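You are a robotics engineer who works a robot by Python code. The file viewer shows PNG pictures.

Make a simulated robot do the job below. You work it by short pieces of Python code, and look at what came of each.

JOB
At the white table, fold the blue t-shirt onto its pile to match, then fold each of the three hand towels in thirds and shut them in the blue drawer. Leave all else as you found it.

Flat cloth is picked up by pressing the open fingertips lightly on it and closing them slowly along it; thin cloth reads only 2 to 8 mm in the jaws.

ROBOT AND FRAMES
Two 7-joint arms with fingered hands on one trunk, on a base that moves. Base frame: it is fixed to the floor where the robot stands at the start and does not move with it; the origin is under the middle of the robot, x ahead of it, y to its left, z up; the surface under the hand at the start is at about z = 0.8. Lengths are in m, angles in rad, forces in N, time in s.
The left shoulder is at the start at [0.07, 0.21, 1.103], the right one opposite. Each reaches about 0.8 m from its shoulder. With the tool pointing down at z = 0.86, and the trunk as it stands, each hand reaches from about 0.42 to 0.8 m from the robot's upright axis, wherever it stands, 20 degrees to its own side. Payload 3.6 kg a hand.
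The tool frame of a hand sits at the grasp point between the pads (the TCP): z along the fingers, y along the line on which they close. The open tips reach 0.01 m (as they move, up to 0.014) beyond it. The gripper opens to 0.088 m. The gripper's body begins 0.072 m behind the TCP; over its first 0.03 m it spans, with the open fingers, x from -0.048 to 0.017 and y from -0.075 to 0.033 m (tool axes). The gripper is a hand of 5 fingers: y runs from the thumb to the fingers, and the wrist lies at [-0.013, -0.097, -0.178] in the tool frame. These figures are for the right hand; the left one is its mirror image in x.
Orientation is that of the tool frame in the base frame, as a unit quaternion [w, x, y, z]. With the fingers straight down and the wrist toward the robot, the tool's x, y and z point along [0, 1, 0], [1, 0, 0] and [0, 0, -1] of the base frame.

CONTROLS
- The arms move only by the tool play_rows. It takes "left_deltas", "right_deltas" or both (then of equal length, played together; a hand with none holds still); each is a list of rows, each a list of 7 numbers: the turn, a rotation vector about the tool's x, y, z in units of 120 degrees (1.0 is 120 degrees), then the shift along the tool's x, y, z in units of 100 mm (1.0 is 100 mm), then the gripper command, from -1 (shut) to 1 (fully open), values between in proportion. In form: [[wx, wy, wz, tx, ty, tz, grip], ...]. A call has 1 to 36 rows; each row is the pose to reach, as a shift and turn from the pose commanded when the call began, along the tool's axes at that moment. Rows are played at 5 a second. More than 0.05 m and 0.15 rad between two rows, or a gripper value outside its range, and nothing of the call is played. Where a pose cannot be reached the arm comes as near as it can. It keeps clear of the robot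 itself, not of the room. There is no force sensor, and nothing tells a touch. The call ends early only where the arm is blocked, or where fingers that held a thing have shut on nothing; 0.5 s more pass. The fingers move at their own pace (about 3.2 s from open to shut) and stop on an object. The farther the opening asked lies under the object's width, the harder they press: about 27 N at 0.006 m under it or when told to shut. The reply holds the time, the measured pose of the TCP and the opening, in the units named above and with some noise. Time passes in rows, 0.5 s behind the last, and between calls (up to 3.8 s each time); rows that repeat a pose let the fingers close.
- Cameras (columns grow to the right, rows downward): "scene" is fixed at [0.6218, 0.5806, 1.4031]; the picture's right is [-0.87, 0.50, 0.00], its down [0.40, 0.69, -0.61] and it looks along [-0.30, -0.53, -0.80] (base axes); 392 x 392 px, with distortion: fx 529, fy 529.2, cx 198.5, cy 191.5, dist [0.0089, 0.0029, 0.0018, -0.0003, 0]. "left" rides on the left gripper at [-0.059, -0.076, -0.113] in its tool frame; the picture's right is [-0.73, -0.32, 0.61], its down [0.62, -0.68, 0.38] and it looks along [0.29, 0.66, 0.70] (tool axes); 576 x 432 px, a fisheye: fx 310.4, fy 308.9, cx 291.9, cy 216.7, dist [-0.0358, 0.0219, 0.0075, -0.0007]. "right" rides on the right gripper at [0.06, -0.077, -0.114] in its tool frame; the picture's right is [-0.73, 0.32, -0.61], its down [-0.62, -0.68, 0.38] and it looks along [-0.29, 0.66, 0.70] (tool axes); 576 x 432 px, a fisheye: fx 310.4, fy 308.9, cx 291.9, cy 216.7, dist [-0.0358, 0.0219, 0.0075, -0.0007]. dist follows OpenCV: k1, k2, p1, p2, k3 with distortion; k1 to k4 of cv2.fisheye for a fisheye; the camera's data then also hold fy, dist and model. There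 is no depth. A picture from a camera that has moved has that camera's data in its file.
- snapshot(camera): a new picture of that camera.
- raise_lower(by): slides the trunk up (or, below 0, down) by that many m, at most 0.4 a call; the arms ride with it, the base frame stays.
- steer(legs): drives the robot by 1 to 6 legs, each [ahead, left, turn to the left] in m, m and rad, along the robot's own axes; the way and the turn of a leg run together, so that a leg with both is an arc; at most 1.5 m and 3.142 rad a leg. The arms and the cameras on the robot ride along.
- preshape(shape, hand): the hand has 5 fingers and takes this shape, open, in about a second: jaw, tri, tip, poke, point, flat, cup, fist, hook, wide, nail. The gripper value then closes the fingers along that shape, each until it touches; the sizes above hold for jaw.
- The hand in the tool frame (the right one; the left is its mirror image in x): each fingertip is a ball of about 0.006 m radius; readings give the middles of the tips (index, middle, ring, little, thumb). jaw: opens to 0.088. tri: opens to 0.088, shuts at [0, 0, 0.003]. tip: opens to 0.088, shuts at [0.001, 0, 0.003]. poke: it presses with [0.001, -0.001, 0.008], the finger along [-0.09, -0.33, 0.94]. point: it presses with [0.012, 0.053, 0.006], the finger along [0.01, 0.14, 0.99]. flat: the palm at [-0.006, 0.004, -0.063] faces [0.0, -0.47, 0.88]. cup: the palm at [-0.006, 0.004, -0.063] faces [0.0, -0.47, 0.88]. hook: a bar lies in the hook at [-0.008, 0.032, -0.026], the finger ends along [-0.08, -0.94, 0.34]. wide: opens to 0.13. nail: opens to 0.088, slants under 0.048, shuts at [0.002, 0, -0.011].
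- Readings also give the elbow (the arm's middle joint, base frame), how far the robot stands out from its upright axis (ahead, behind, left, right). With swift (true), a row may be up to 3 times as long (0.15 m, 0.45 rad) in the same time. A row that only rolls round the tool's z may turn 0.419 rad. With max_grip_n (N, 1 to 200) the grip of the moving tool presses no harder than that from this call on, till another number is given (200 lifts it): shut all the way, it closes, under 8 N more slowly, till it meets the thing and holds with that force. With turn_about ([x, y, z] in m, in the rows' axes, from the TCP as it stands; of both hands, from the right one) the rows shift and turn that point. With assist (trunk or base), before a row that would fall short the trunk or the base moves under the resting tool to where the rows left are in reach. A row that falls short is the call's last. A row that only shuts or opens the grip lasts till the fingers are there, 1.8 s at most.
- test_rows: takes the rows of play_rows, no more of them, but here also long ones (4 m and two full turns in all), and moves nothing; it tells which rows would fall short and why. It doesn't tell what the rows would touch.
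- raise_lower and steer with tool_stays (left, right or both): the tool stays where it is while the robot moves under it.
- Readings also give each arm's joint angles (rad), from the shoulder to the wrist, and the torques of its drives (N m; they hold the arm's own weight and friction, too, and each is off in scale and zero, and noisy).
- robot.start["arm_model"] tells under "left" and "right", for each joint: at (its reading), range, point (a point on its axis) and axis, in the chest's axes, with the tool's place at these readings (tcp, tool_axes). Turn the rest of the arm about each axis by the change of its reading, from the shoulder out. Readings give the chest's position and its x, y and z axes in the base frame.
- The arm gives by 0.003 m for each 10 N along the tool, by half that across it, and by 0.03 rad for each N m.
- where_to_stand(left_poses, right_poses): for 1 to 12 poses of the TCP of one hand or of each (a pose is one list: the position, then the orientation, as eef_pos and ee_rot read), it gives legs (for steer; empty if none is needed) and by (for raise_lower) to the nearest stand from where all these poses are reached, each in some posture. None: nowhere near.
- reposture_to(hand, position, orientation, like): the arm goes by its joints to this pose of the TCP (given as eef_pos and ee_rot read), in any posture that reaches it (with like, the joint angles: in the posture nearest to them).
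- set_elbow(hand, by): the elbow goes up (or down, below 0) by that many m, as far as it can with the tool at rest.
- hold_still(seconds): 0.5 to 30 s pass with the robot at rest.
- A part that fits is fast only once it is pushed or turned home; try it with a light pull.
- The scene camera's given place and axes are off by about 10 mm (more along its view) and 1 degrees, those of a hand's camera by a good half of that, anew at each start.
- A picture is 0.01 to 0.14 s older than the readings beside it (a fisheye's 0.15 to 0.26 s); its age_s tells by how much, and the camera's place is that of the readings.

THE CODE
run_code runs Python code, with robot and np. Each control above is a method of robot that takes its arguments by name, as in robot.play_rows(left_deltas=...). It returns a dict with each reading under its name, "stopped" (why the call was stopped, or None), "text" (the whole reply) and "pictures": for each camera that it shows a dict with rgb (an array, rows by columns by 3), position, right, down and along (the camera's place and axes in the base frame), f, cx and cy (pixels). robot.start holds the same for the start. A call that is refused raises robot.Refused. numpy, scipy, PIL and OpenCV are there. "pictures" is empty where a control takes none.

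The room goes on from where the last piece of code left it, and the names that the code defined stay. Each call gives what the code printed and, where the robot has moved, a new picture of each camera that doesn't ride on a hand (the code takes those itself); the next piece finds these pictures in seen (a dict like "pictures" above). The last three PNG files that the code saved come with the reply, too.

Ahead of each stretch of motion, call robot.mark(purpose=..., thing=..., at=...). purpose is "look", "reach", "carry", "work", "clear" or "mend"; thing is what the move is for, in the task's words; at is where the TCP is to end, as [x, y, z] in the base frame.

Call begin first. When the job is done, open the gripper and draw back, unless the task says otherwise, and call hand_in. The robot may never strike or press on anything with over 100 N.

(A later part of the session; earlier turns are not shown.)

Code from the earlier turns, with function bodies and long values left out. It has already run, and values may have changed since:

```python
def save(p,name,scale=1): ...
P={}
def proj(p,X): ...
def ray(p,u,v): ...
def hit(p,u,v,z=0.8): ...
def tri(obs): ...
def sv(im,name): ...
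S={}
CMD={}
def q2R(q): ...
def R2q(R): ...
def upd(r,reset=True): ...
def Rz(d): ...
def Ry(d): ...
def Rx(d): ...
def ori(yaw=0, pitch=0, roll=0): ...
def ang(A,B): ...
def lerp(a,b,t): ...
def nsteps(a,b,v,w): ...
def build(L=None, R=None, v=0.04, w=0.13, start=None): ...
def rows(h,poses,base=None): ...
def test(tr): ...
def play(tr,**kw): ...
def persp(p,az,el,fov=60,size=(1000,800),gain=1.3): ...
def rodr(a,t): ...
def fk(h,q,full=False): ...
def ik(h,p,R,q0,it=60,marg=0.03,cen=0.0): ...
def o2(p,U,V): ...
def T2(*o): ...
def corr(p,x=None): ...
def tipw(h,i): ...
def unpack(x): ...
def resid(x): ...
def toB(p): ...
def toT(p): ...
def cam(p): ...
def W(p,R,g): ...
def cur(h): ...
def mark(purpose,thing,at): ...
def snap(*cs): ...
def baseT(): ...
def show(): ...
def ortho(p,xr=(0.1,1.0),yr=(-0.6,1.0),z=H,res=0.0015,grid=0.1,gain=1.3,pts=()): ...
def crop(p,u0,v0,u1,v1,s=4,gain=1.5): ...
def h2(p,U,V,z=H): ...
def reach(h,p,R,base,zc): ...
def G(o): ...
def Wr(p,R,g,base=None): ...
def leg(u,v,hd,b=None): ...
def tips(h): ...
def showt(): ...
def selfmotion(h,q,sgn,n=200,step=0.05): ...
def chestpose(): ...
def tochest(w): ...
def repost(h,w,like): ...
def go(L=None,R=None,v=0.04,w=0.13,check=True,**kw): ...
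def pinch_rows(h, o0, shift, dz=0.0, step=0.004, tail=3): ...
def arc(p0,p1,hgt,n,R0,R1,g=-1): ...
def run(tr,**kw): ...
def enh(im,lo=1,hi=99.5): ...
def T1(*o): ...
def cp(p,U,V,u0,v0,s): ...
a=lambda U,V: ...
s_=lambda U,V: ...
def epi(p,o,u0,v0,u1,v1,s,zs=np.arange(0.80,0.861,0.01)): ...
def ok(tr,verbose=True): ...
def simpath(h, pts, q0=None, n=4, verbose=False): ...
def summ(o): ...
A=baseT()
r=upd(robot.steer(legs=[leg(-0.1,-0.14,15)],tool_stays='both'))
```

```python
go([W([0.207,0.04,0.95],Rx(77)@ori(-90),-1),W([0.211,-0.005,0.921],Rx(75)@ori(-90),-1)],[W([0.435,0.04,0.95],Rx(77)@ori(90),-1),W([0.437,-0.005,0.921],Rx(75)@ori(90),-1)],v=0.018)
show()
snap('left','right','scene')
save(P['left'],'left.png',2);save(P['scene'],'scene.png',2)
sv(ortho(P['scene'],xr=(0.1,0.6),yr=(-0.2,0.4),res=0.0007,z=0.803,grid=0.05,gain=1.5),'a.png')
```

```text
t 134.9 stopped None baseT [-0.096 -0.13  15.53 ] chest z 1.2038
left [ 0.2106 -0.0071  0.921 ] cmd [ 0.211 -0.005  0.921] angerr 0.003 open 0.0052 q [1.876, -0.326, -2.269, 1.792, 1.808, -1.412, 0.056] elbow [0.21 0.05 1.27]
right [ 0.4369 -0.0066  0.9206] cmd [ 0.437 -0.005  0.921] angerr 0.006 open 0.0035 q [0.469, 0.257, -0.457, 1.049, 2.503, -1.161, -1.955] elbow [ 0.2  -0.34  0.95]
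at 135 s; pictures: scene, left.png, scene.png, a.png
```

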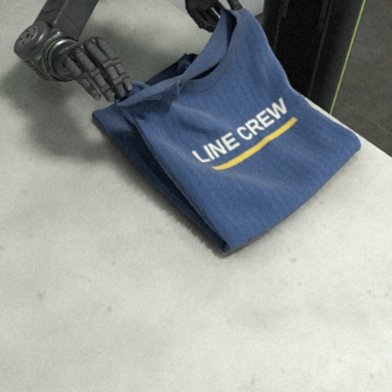

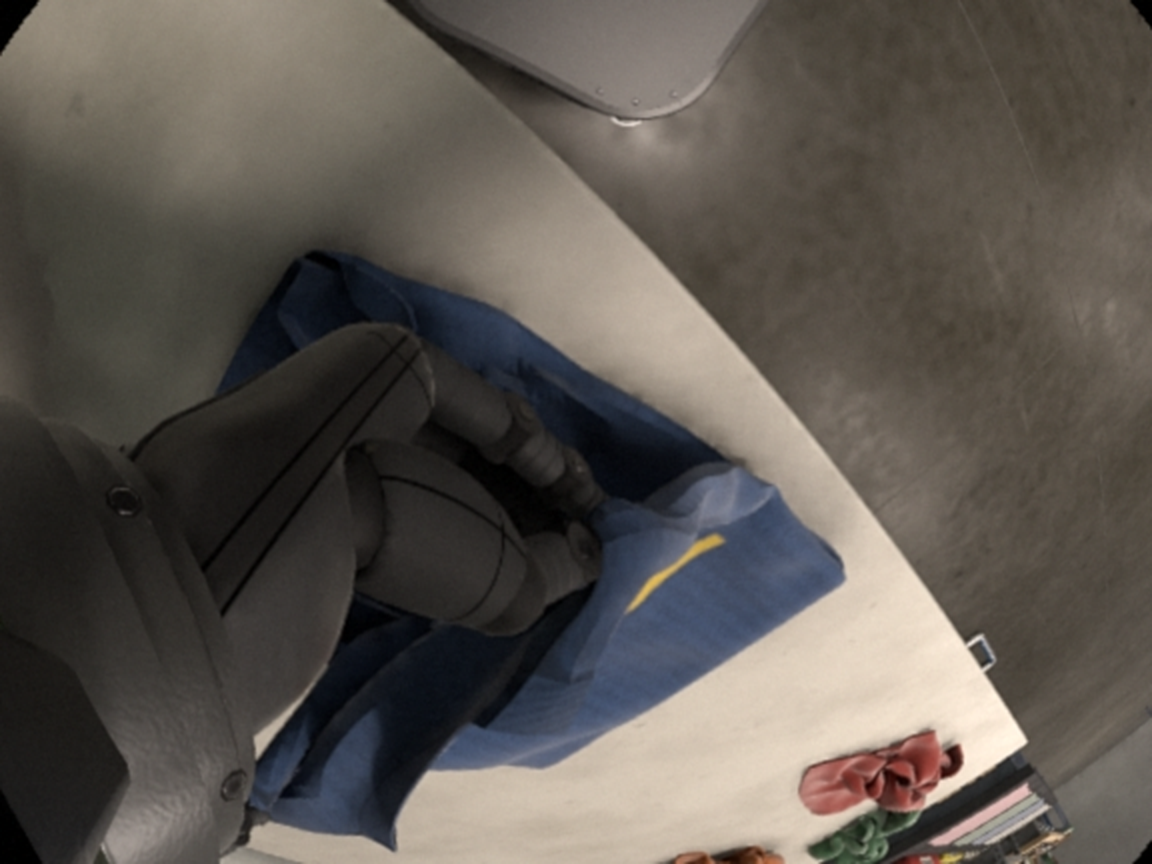

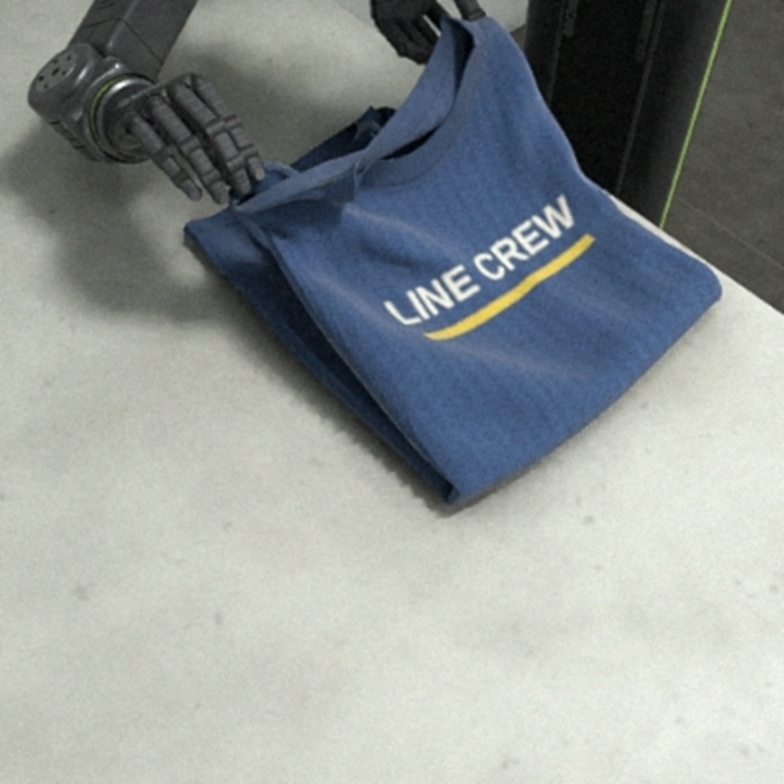

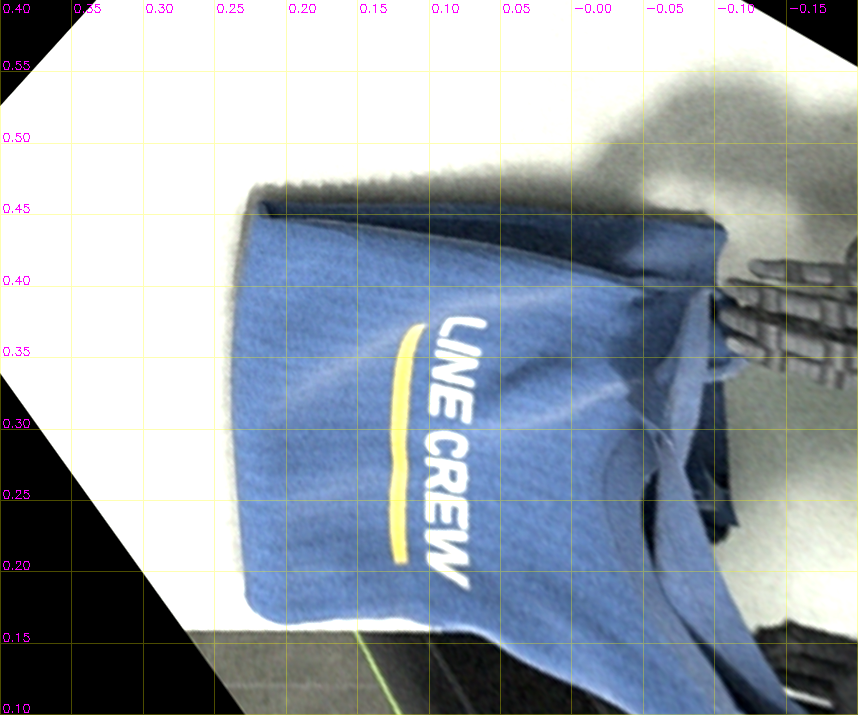

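```python
mark('clear','the blue t-shirt',[0.44,-0.14,0.97])
go([W([0.211,-0.01,0.921],Rx(75)@ori(-90),G(0.025)),W([0.211,-0.03,0.921],Rx(73)@ori(-90),G(0.04)),W([0.211,-0.10,0.93],Rx(60)@ori(-90),G(0.05)),W([0.215,-0.12,0.97],Rx(25)@ori(-85),G(0.07))],
   [W([0.437,-0.01,0.921],Rx(75)@ori(90),G(0.025)),W([0.437,-0.03,0.921],Rx(73)@ori(90),G(0.04)),W([0.437,-0.10,0.93],Rx(60)@ori(90),G(0.05)),W([0.43,-0.12,0.97],Rx(25)@ori(90),G(0.07))],v=[0.0013,0.007,0.025,0.03])
show()
snap('left','right','scene')
save(P['right'],'right.png',2);sv(enh(crop(P['scene'],60,20,392,290,3,1)),'scene.png')
sv(ortho(P['scene'],xr=(0.1,0.6),yr=(-0.2,0.4),res=0.0007,z=0.815,grid=0.05,gain=1.5),'a.png')
```

```text
t 139.8 stopped None baseT [-0.096 -0.13  15.53 ] chest z 1.2019
left [ 0.2153 -0.1212  0.9695] cmd [ 0.215 -0.12   0.97 ] angerr 0.004 open 0.0713 q [1.712, 0.108, -1.78, 2.032, 1.538, -1.133, 0.155] elbow [0.2  0.18 1.24]
right [ 0.4296 -0.1227  0.9694] cmd [ 0.43 -0.12  0.97] angerr 0.004 open 0.069 q [0.778, 0.925, -0.848, 1.74, 1.936, -0.883, -0.934] elbow [ 0.24 -0.5   1.07]
at 140 s; pictures: scene, right.png, scene.png, a.png
```

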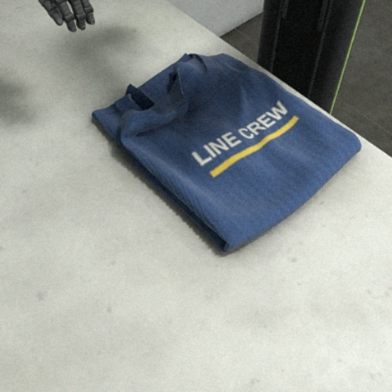

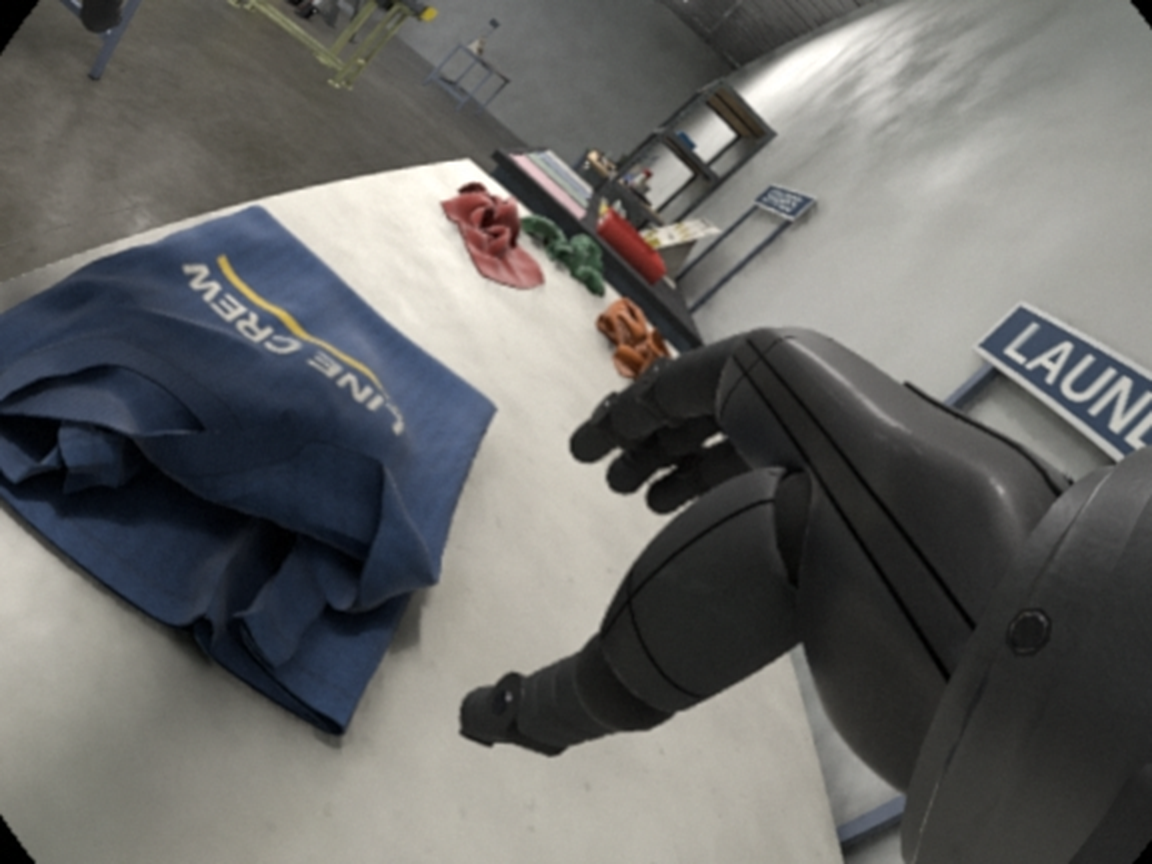

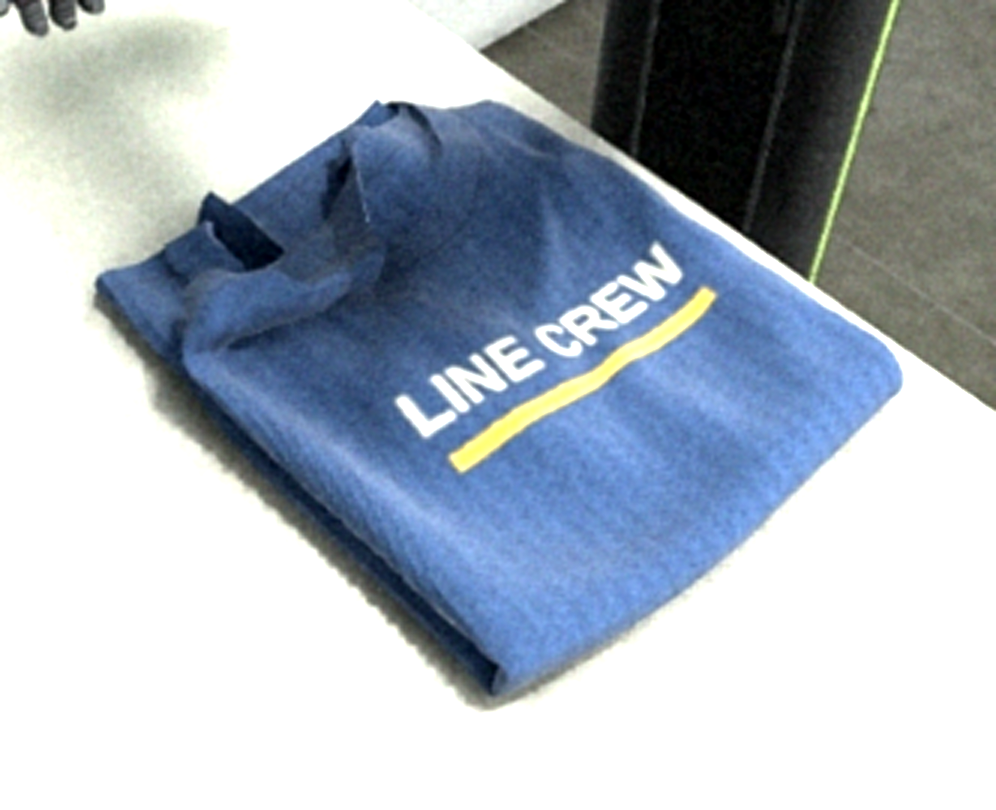

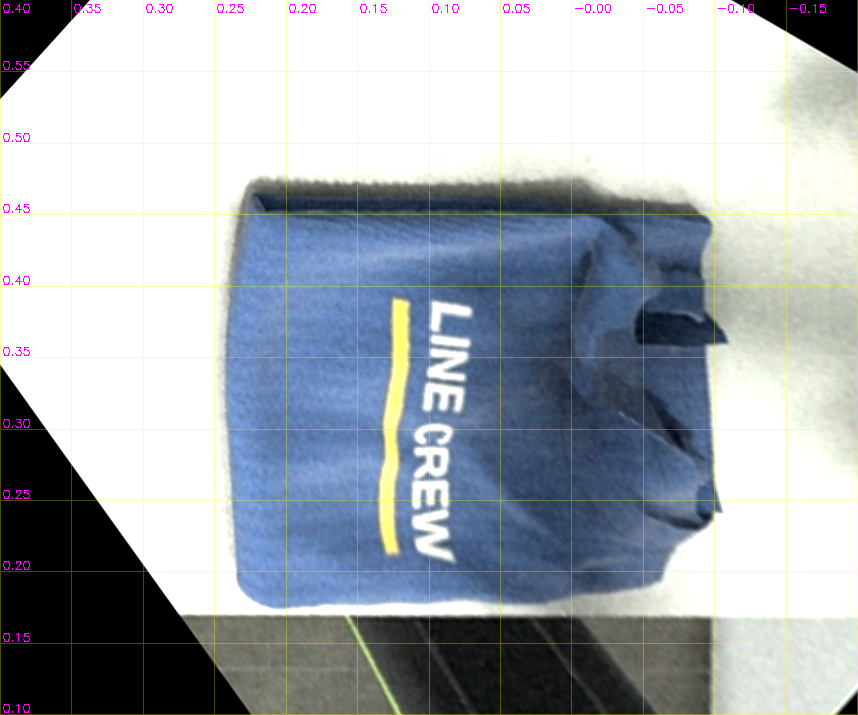

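```python
L8,R8,S8=P['left'],P['right'],P['scene']
sv(enh(crop(L8,0,0,576,432,2,1)),'a.png');sv(enh(crop(R8,0,140,260,380,5,1)),'b.png');sv(enh(crop(S8,85,35,245,165,7,1)),'c.png')
```

```text
at 140 s; pictures: a.png, b.png, c.png
```

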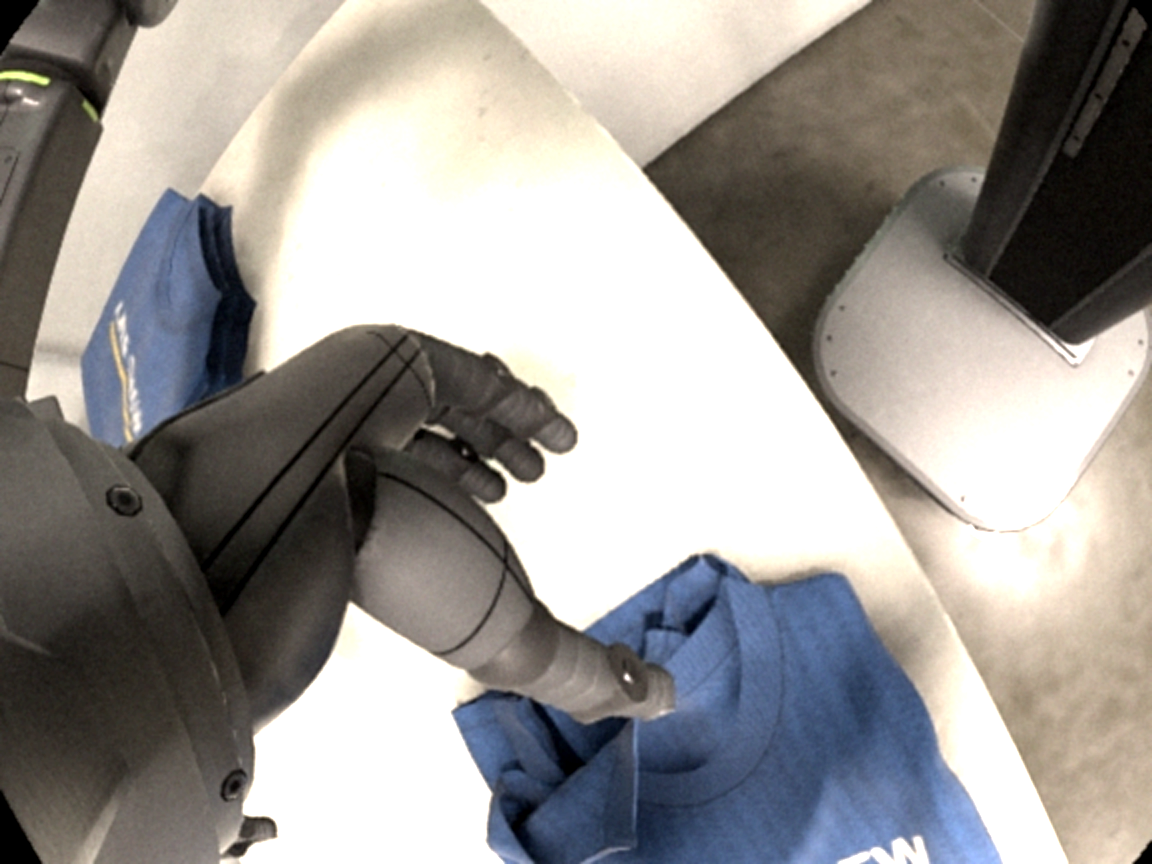

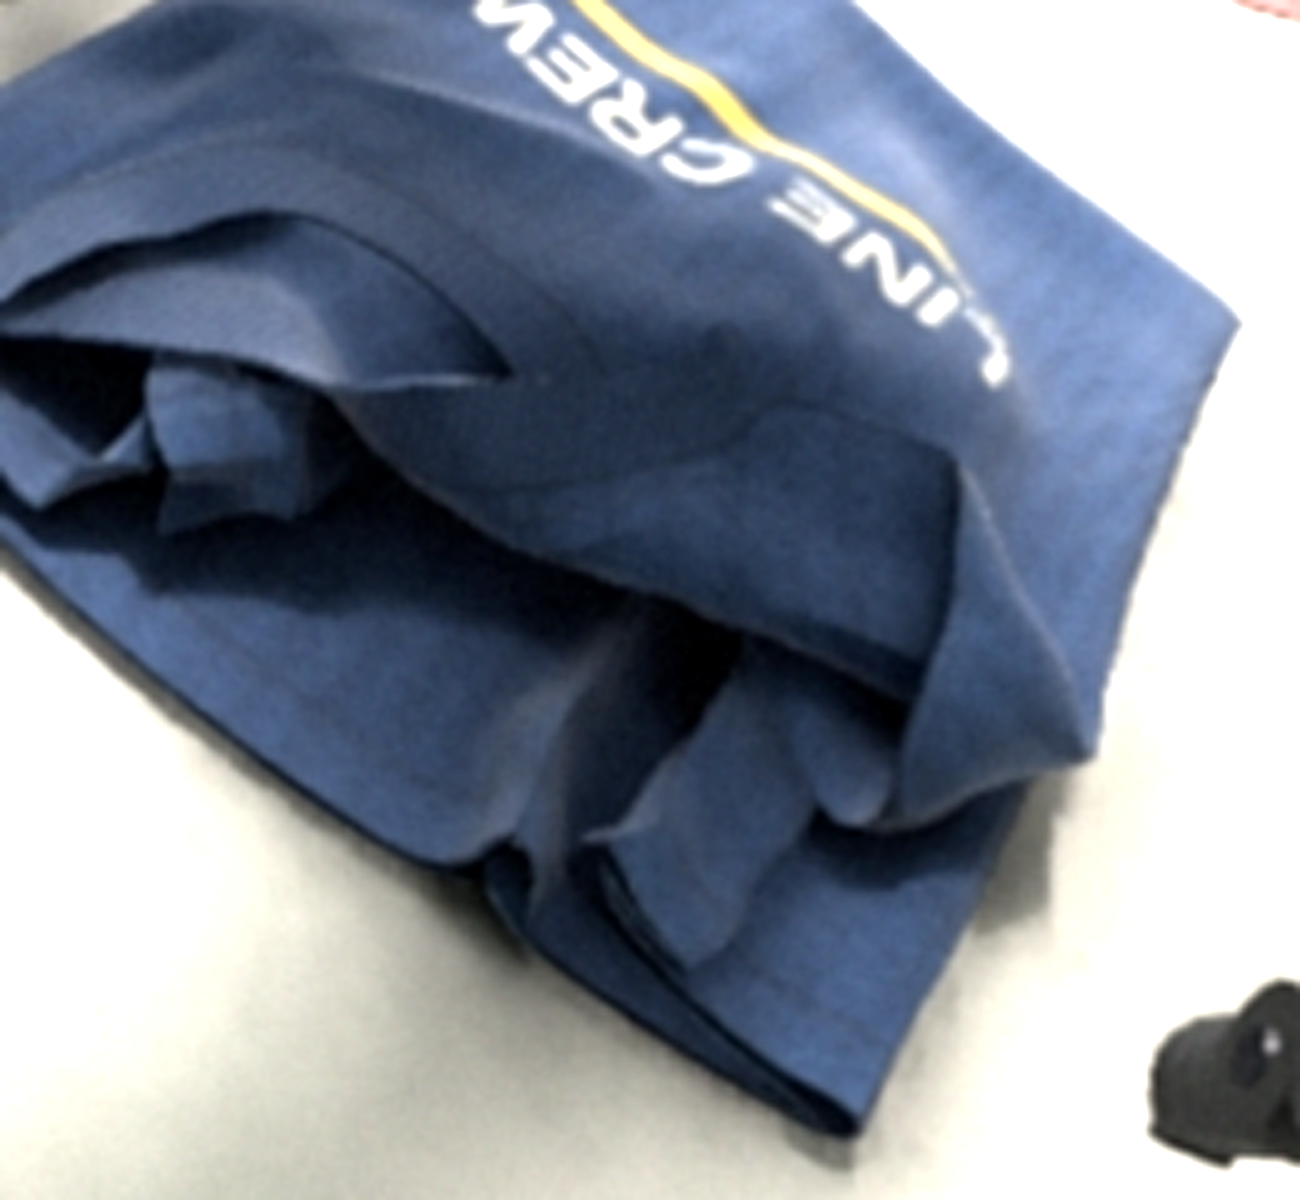

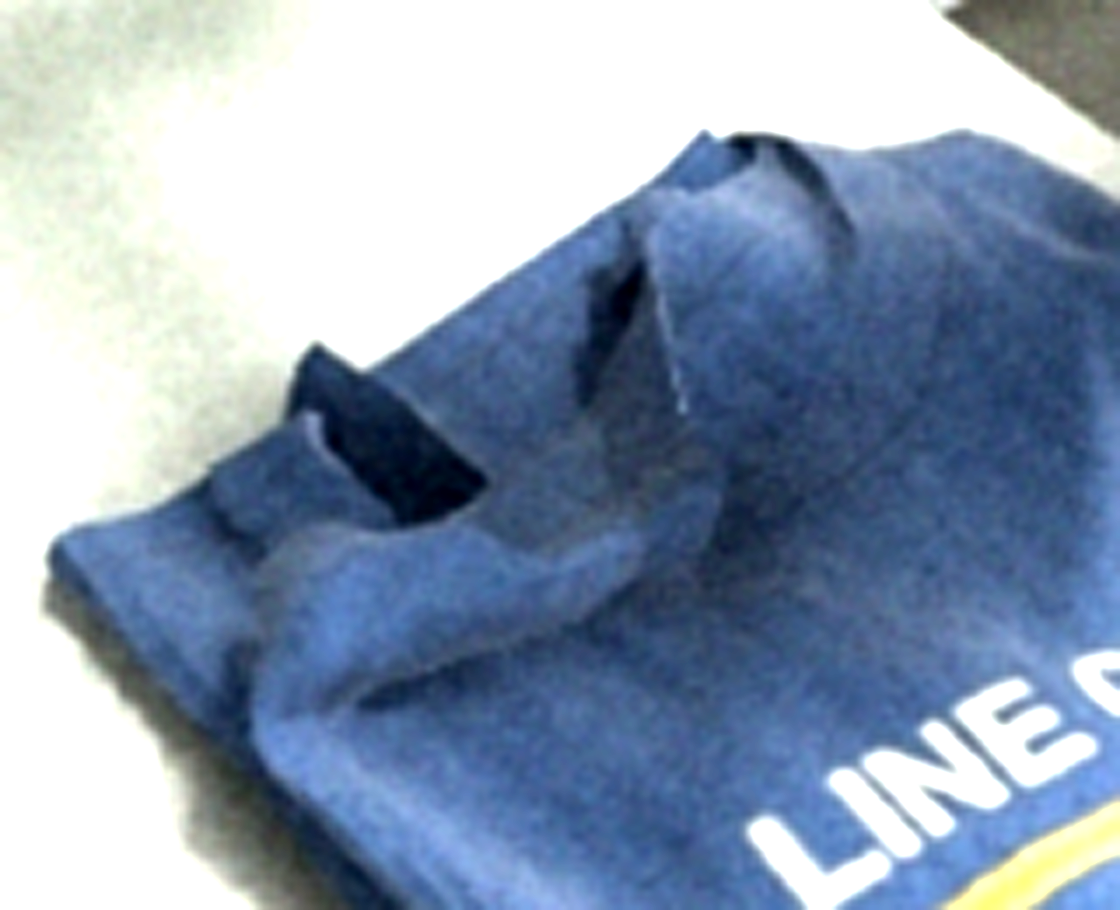

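```python
b=lambda U,V:cp(R8,U,V,0,140,5)
oo=[b(790,405),b(958,455),b(510,375),b(1092,752),b(850,820),b(335,390)]
sv(epi(S8,oo,95,45,225,155,8,np.arange(0.81,0.891,0.01)),'a.png');sv(epi(L8,oo,215,330,345,432,8,np.arange(0.81,0.891,0.01)),'b.png')
```

```text
at 140 s; pictures: a.png, b.png
```

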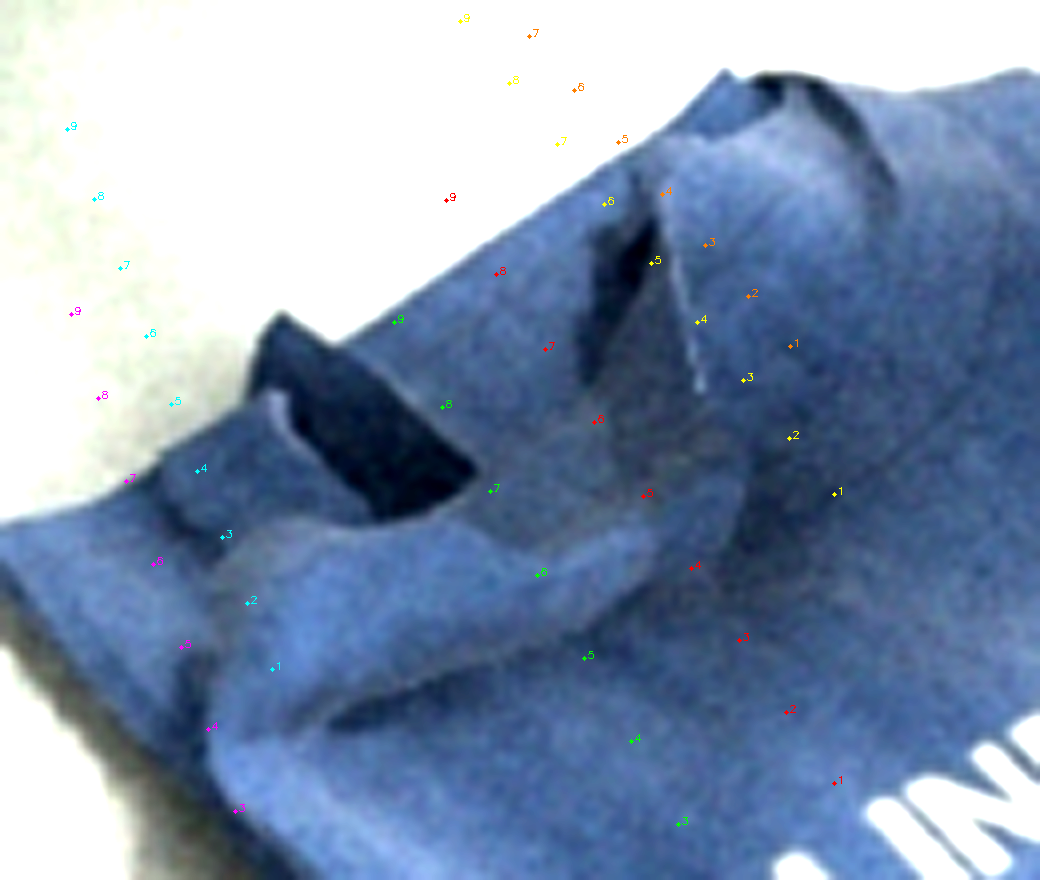

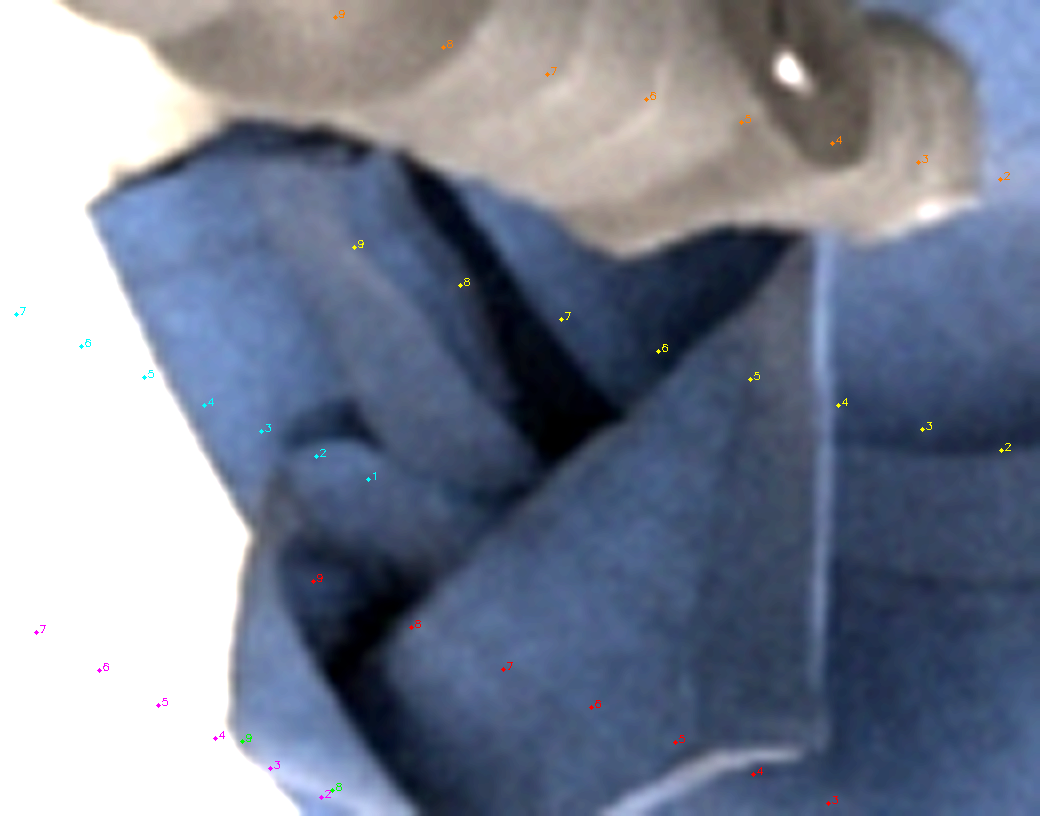

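```python
T1(cp(S8,742,475,95,45,8),cp(L8,826,748,215,330,8))
print(hit(*b(790,405),0.847),hit(*b(958,455),0.86),hit(*b(1092,752),0.836),hit(*b(850,820),0.826),hit(*b(335,390),0.84),hit(*b(510,375),0.84))
sv(enh(ortho(S8,xr=(0.15,0.5),yr=(-0.15,0.15),res=0.0004,z=0.848,grid=0.05,gain=1)),'a.png')
sv(enh(ortho(R8,xr=(0.15,0.5),yr=(-0.15,0.15),res=0.0004,z=0.85,grid=0.05,gain=1)),'b.png')
```

```text
[0.3425 0.0161 0.848 ] [0.0009 0.0009]
[0.36152471 0.01219479 0.847     ] [0.39518536 0.01840386 0.86      ] [ 0.45469552 -0.0030382   0.836     ] [ 0.41730146 -0.04942745  0.826     ] [ 0.29690361 -0.06112069  0.84      ] [ 0.31617956 -0.0282542   0.84      ]
at 140 s; pictures: a.png, b.png
```

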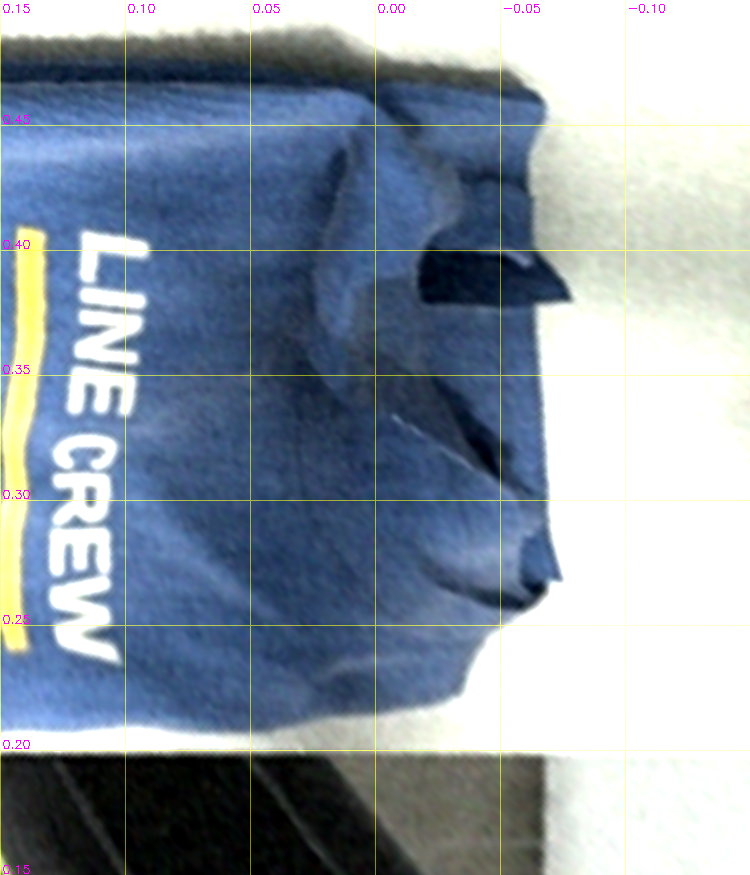

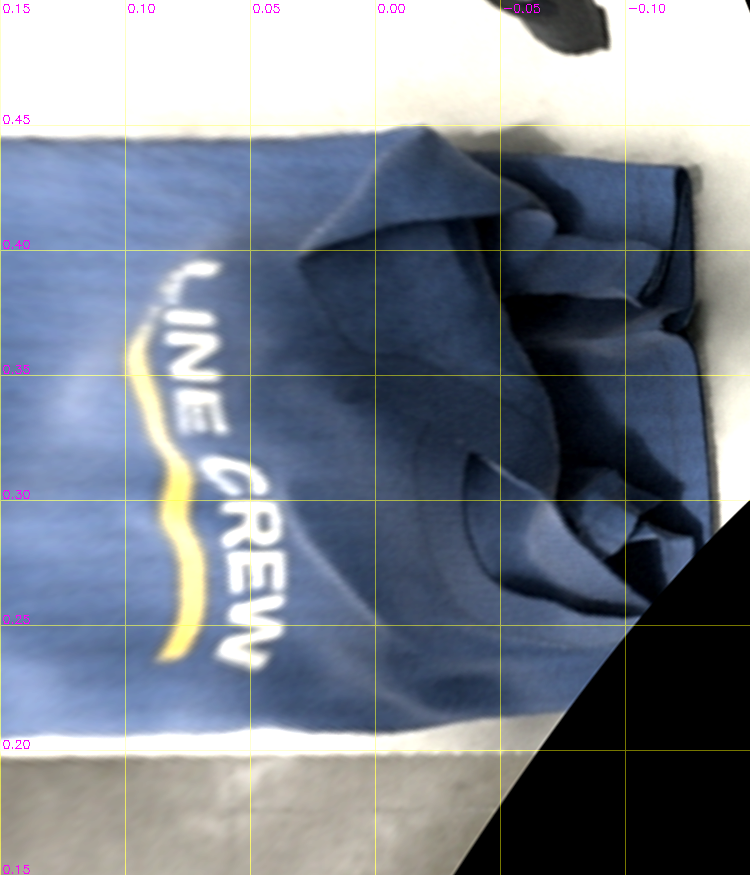

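```python
g=G(0.035)
mark('reach','the blue t-shirt: turned-back far shoulder',[0.383,0.017,0.856])
go(R=[W([0.39,0.02,0.91],ori(90,-25),g),W([0.383,0.018,0.856],ori(90,-30),g)],v=[0.04,0.02])
show()
snap('left','right','scene')
sv(enh(crop(P['right'],100,120,400,420,3,1)),'a.png');sv(enh(crop(P['scene'],85,35,245,165,6,1)),'b.png')
```

```text
t 142.4 stopped None baseT [-0.096 -0.13  15.53 ] chest z 1.2043
left [ 0.215  -0.1203  0.9696] cmd [ 0.215 -0.12   0.97 ] angerr 0.004 open 0.0713 q [1.709, 0.105, -1.784, 2.032, 1.532, -1.129, 0.159] elbow [0.2  0.18 1.24]
right [0.383  0.0171 0.856 ] cmd [0.383 0.018 0.856] angerr 0.003 open 0.0354 q [1.36, 0.157, -1.733, 1.255, 1.447, -1.197, -0.168] elbow [ 0.32 -0.25  1.14]
at 142 s; pictures: scene, a.png, b.png
```

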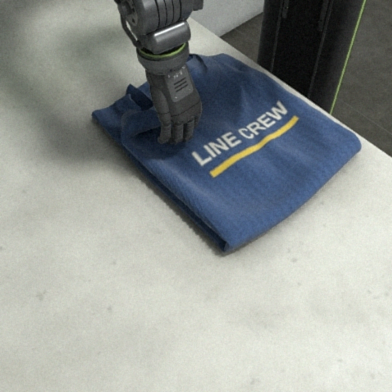

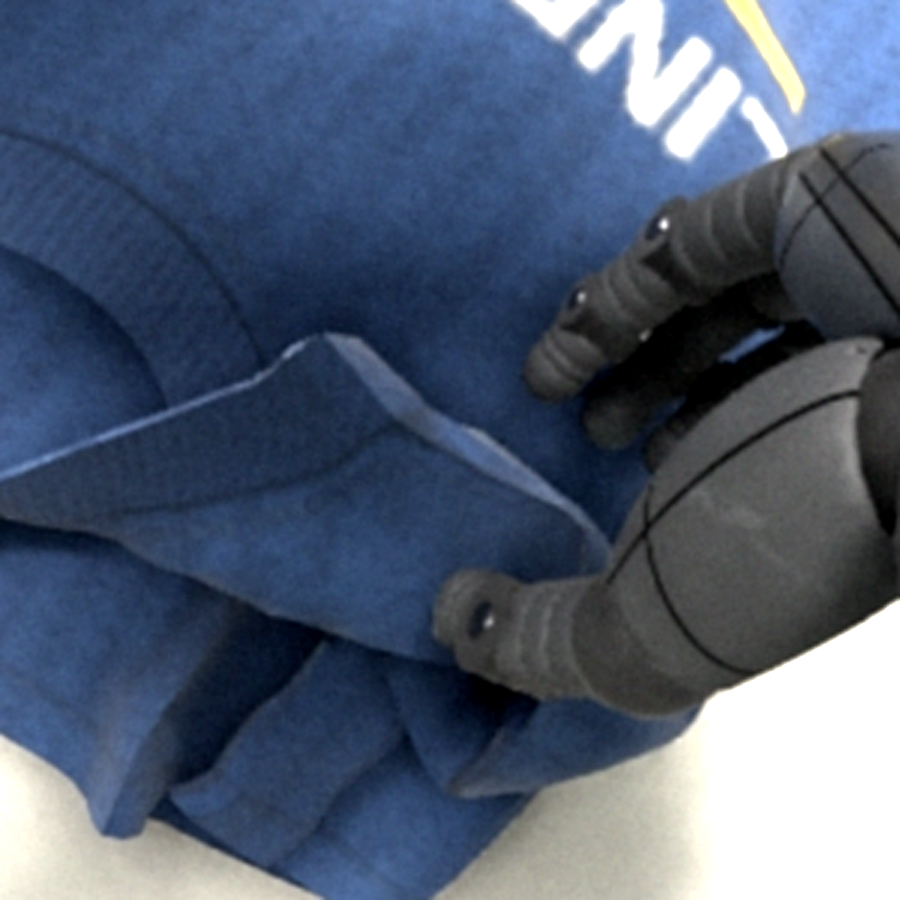

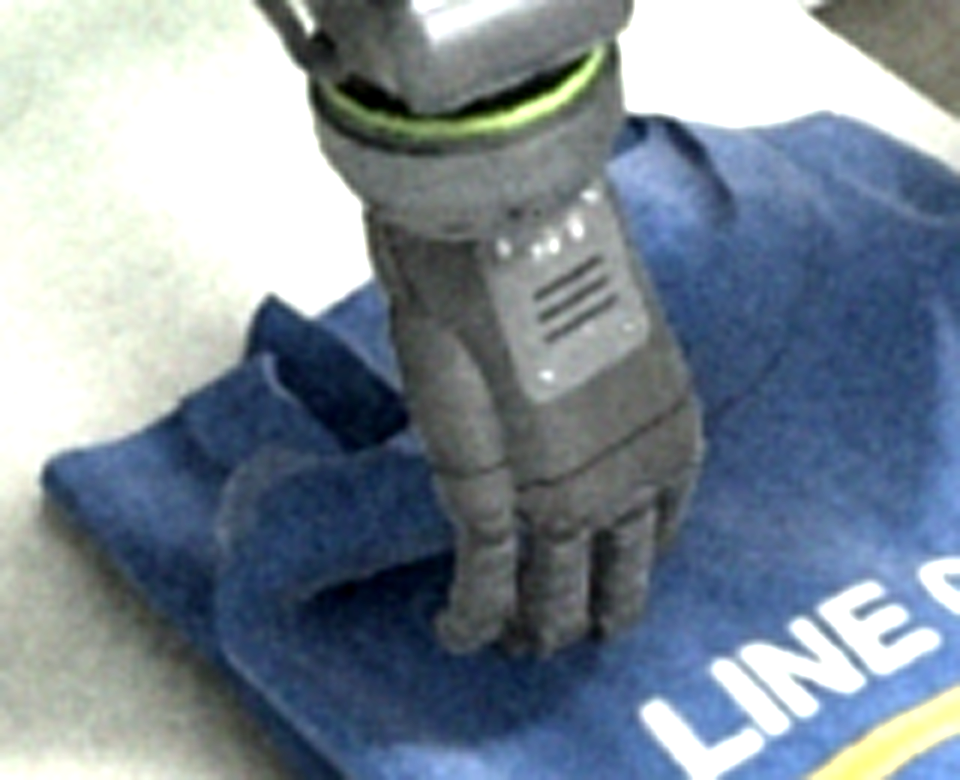

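```python
mark('work','the blue t-shirt: turn the far shoulder forward',[0.41,-0.078,0.84])
go(R=[W([0.383,0.008,0.853],ori(90,-30),G(0.012)),W([0.383,0.006,0.853],ori(90,-30),-1),W([0.383,0.005,0.853],ori(90,-30),-1)],v=[0.0021,0.001,0.0005],max_grip_n=10)
show()
go(R=[W([0.395,-0.025,0.878],ori(90,0),-1),W([0.405,-0.06,0.865],ori(90,25),-1),W([0.41,-0.078,0.842],ori(90,40),-1)],v=0.012,w=0.12)
show()
snap('left','right','scene')
sv(enh(crop(P['left'],150,200,550,432,3,1)),'a.png');sv(enh(crop(P['scene'],60,20,392,290,3,1)),'b.png')
```

```text
t 145.6 stopped None baseT [-0.096 -0.13  15.53 ] chest z 1.2043
left [ 0.2151 -0.1203  0.9695] cmd [ 0.215 -0.12   0.97 ] angerr 0.004 open 0.0713 q [1.709, 0.105, -1.784, 2.032, 1.532, -1.129, 0.159] elbow [0.2  0.18 1.24]
right [0.3829 0.0042 0.8529] cmd [0.383 0.005 0.853] angerr 0.003 open 0.0055 q [1.356, 0.199, -1.737, 1.304, 1.433, -1.192, -0.159] elbow [ 0.32 -0.27  1.13]
t 148.8 stopped None baseT [-0.096 -0.13  15.53 ] chest z 1.2037
left [ 0.2153 -0.1209  0.9694] cmd [ 0.215 -0.12   0.97 ] angerr 0.004 open 0.0713 q [1.709, 0.106, -1.784, 2.03, 1.534, -1.131, 0.155] elbow [0.2  0.18 1.24]
right [ 0.4098 -0.0806  0.8414] cmd [ 0.41  -0.078  0.842] angerr 0.008 open 0.0046 q [0.525, 0.717, -0.901, 1.424, 2.367, -0.745, -1.674] elbow [ 0.21 -0.45  1.  ]
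at 149 s; pictures: scene, a.png, b.png
```

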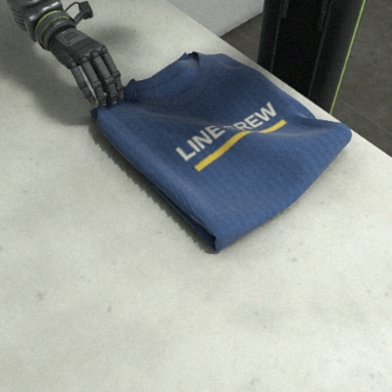

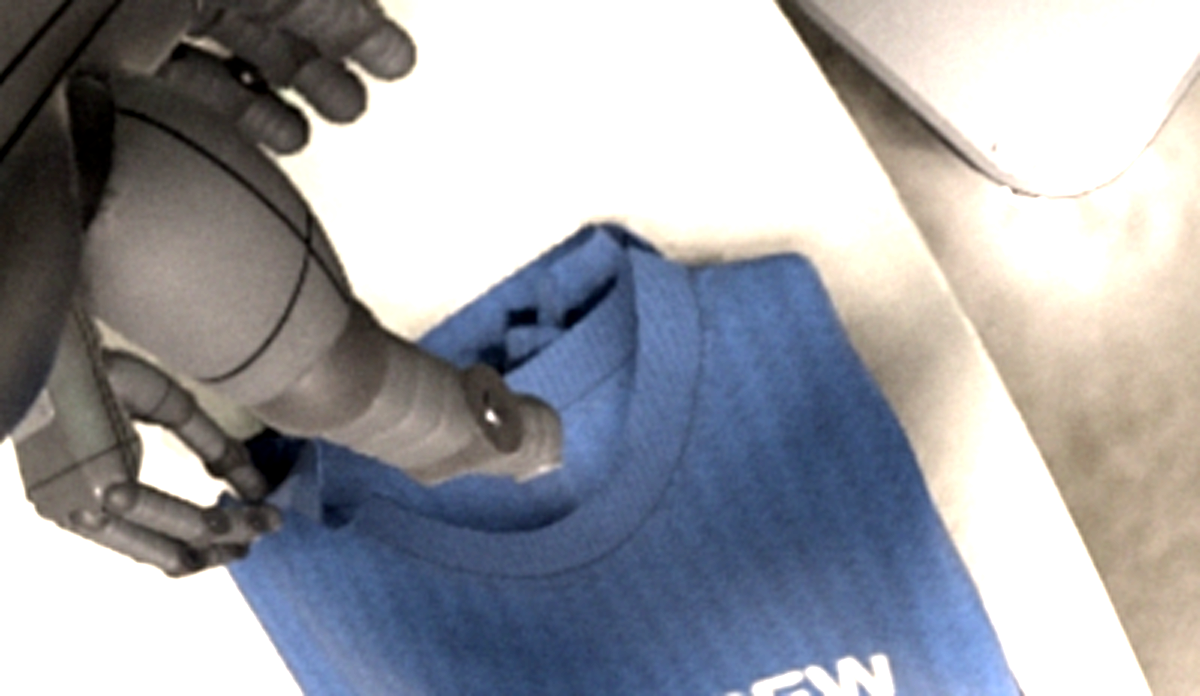

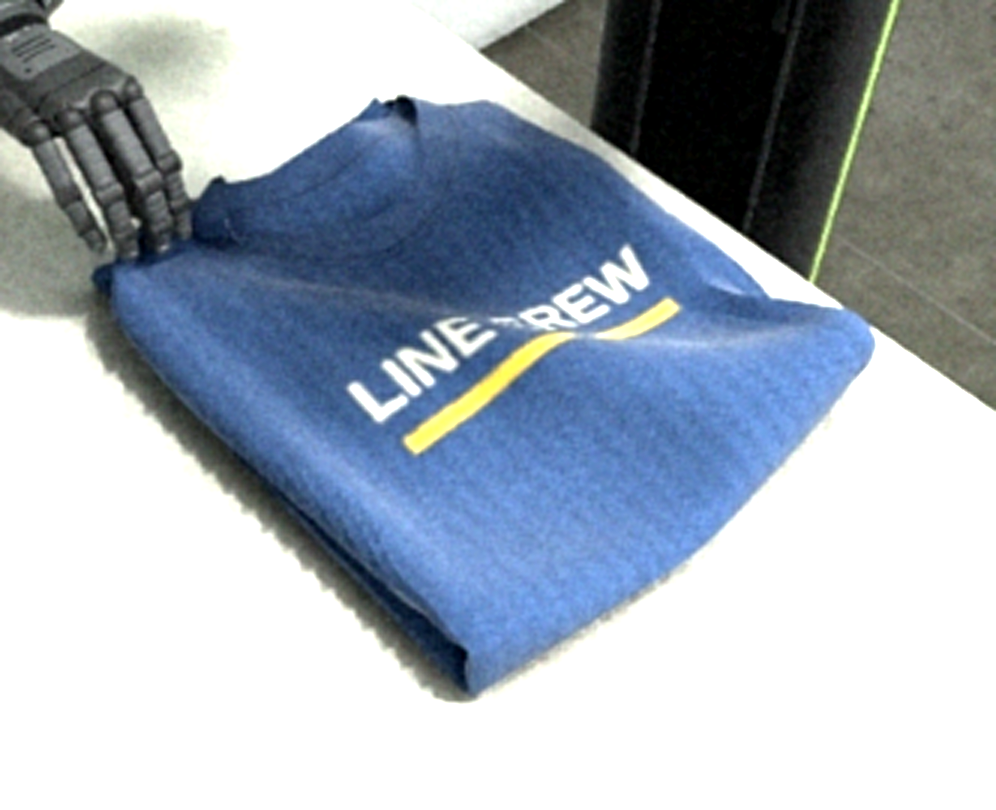

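```python
mark('clear','the blue t-shirt',[0.41,-0.08,0.93])
go(R=[W([0.407,-0.07,0.84],ori(90,40),-1),W([0.407,-0.075,0.842],ori(90,40),G(0.025)),W([0.407,-0.105,0.86],ori(90,35),G(0.03)),W([0.41,-0.08,0.95],ori(75,5),G(0.02))],v=[0.005,0.0011,0.015,0.03])
show()
snap('left','right','scene')
sv(enh(crop(P['right'],0,0,576,432,2,1)),'a.png');sv(enh(crop(P['scene'],60,20,392,290,3,1)),'b.png')
sv(ortho(P['scene'],xr=(0.1,0.6),yr=(-0.2,0.4),res=0.0007,z=0.818,grid=0.05,gain=1.5),'c.png')
```

```text
t 152.4 stopped None baseT [-0.096 -0.13  15.53 ] chest z 1.203
left [ 0.2153 -0.1211  0.9693] cmd [ 0.215 -0.12   0.97 ] angerr 0.004 open 0.0713 q [1.71, 0.106, -1.782, 2.032, 1.536, -1.131, 0.157] elbow [0.2  0.18 1.24]
right [ 0.4098 -0.0824  0.9498] cmd [ 0.41 -0.08  0.95] angerr 0.006 open 0.0194 q [1.321, 0.878, -1.525, 1.906, 1.375, -0.749, -0.005] elbow [ 0.29 -0.47  1.15]
at 152 s; pictures: scene, a.png, b.png, c.png
```

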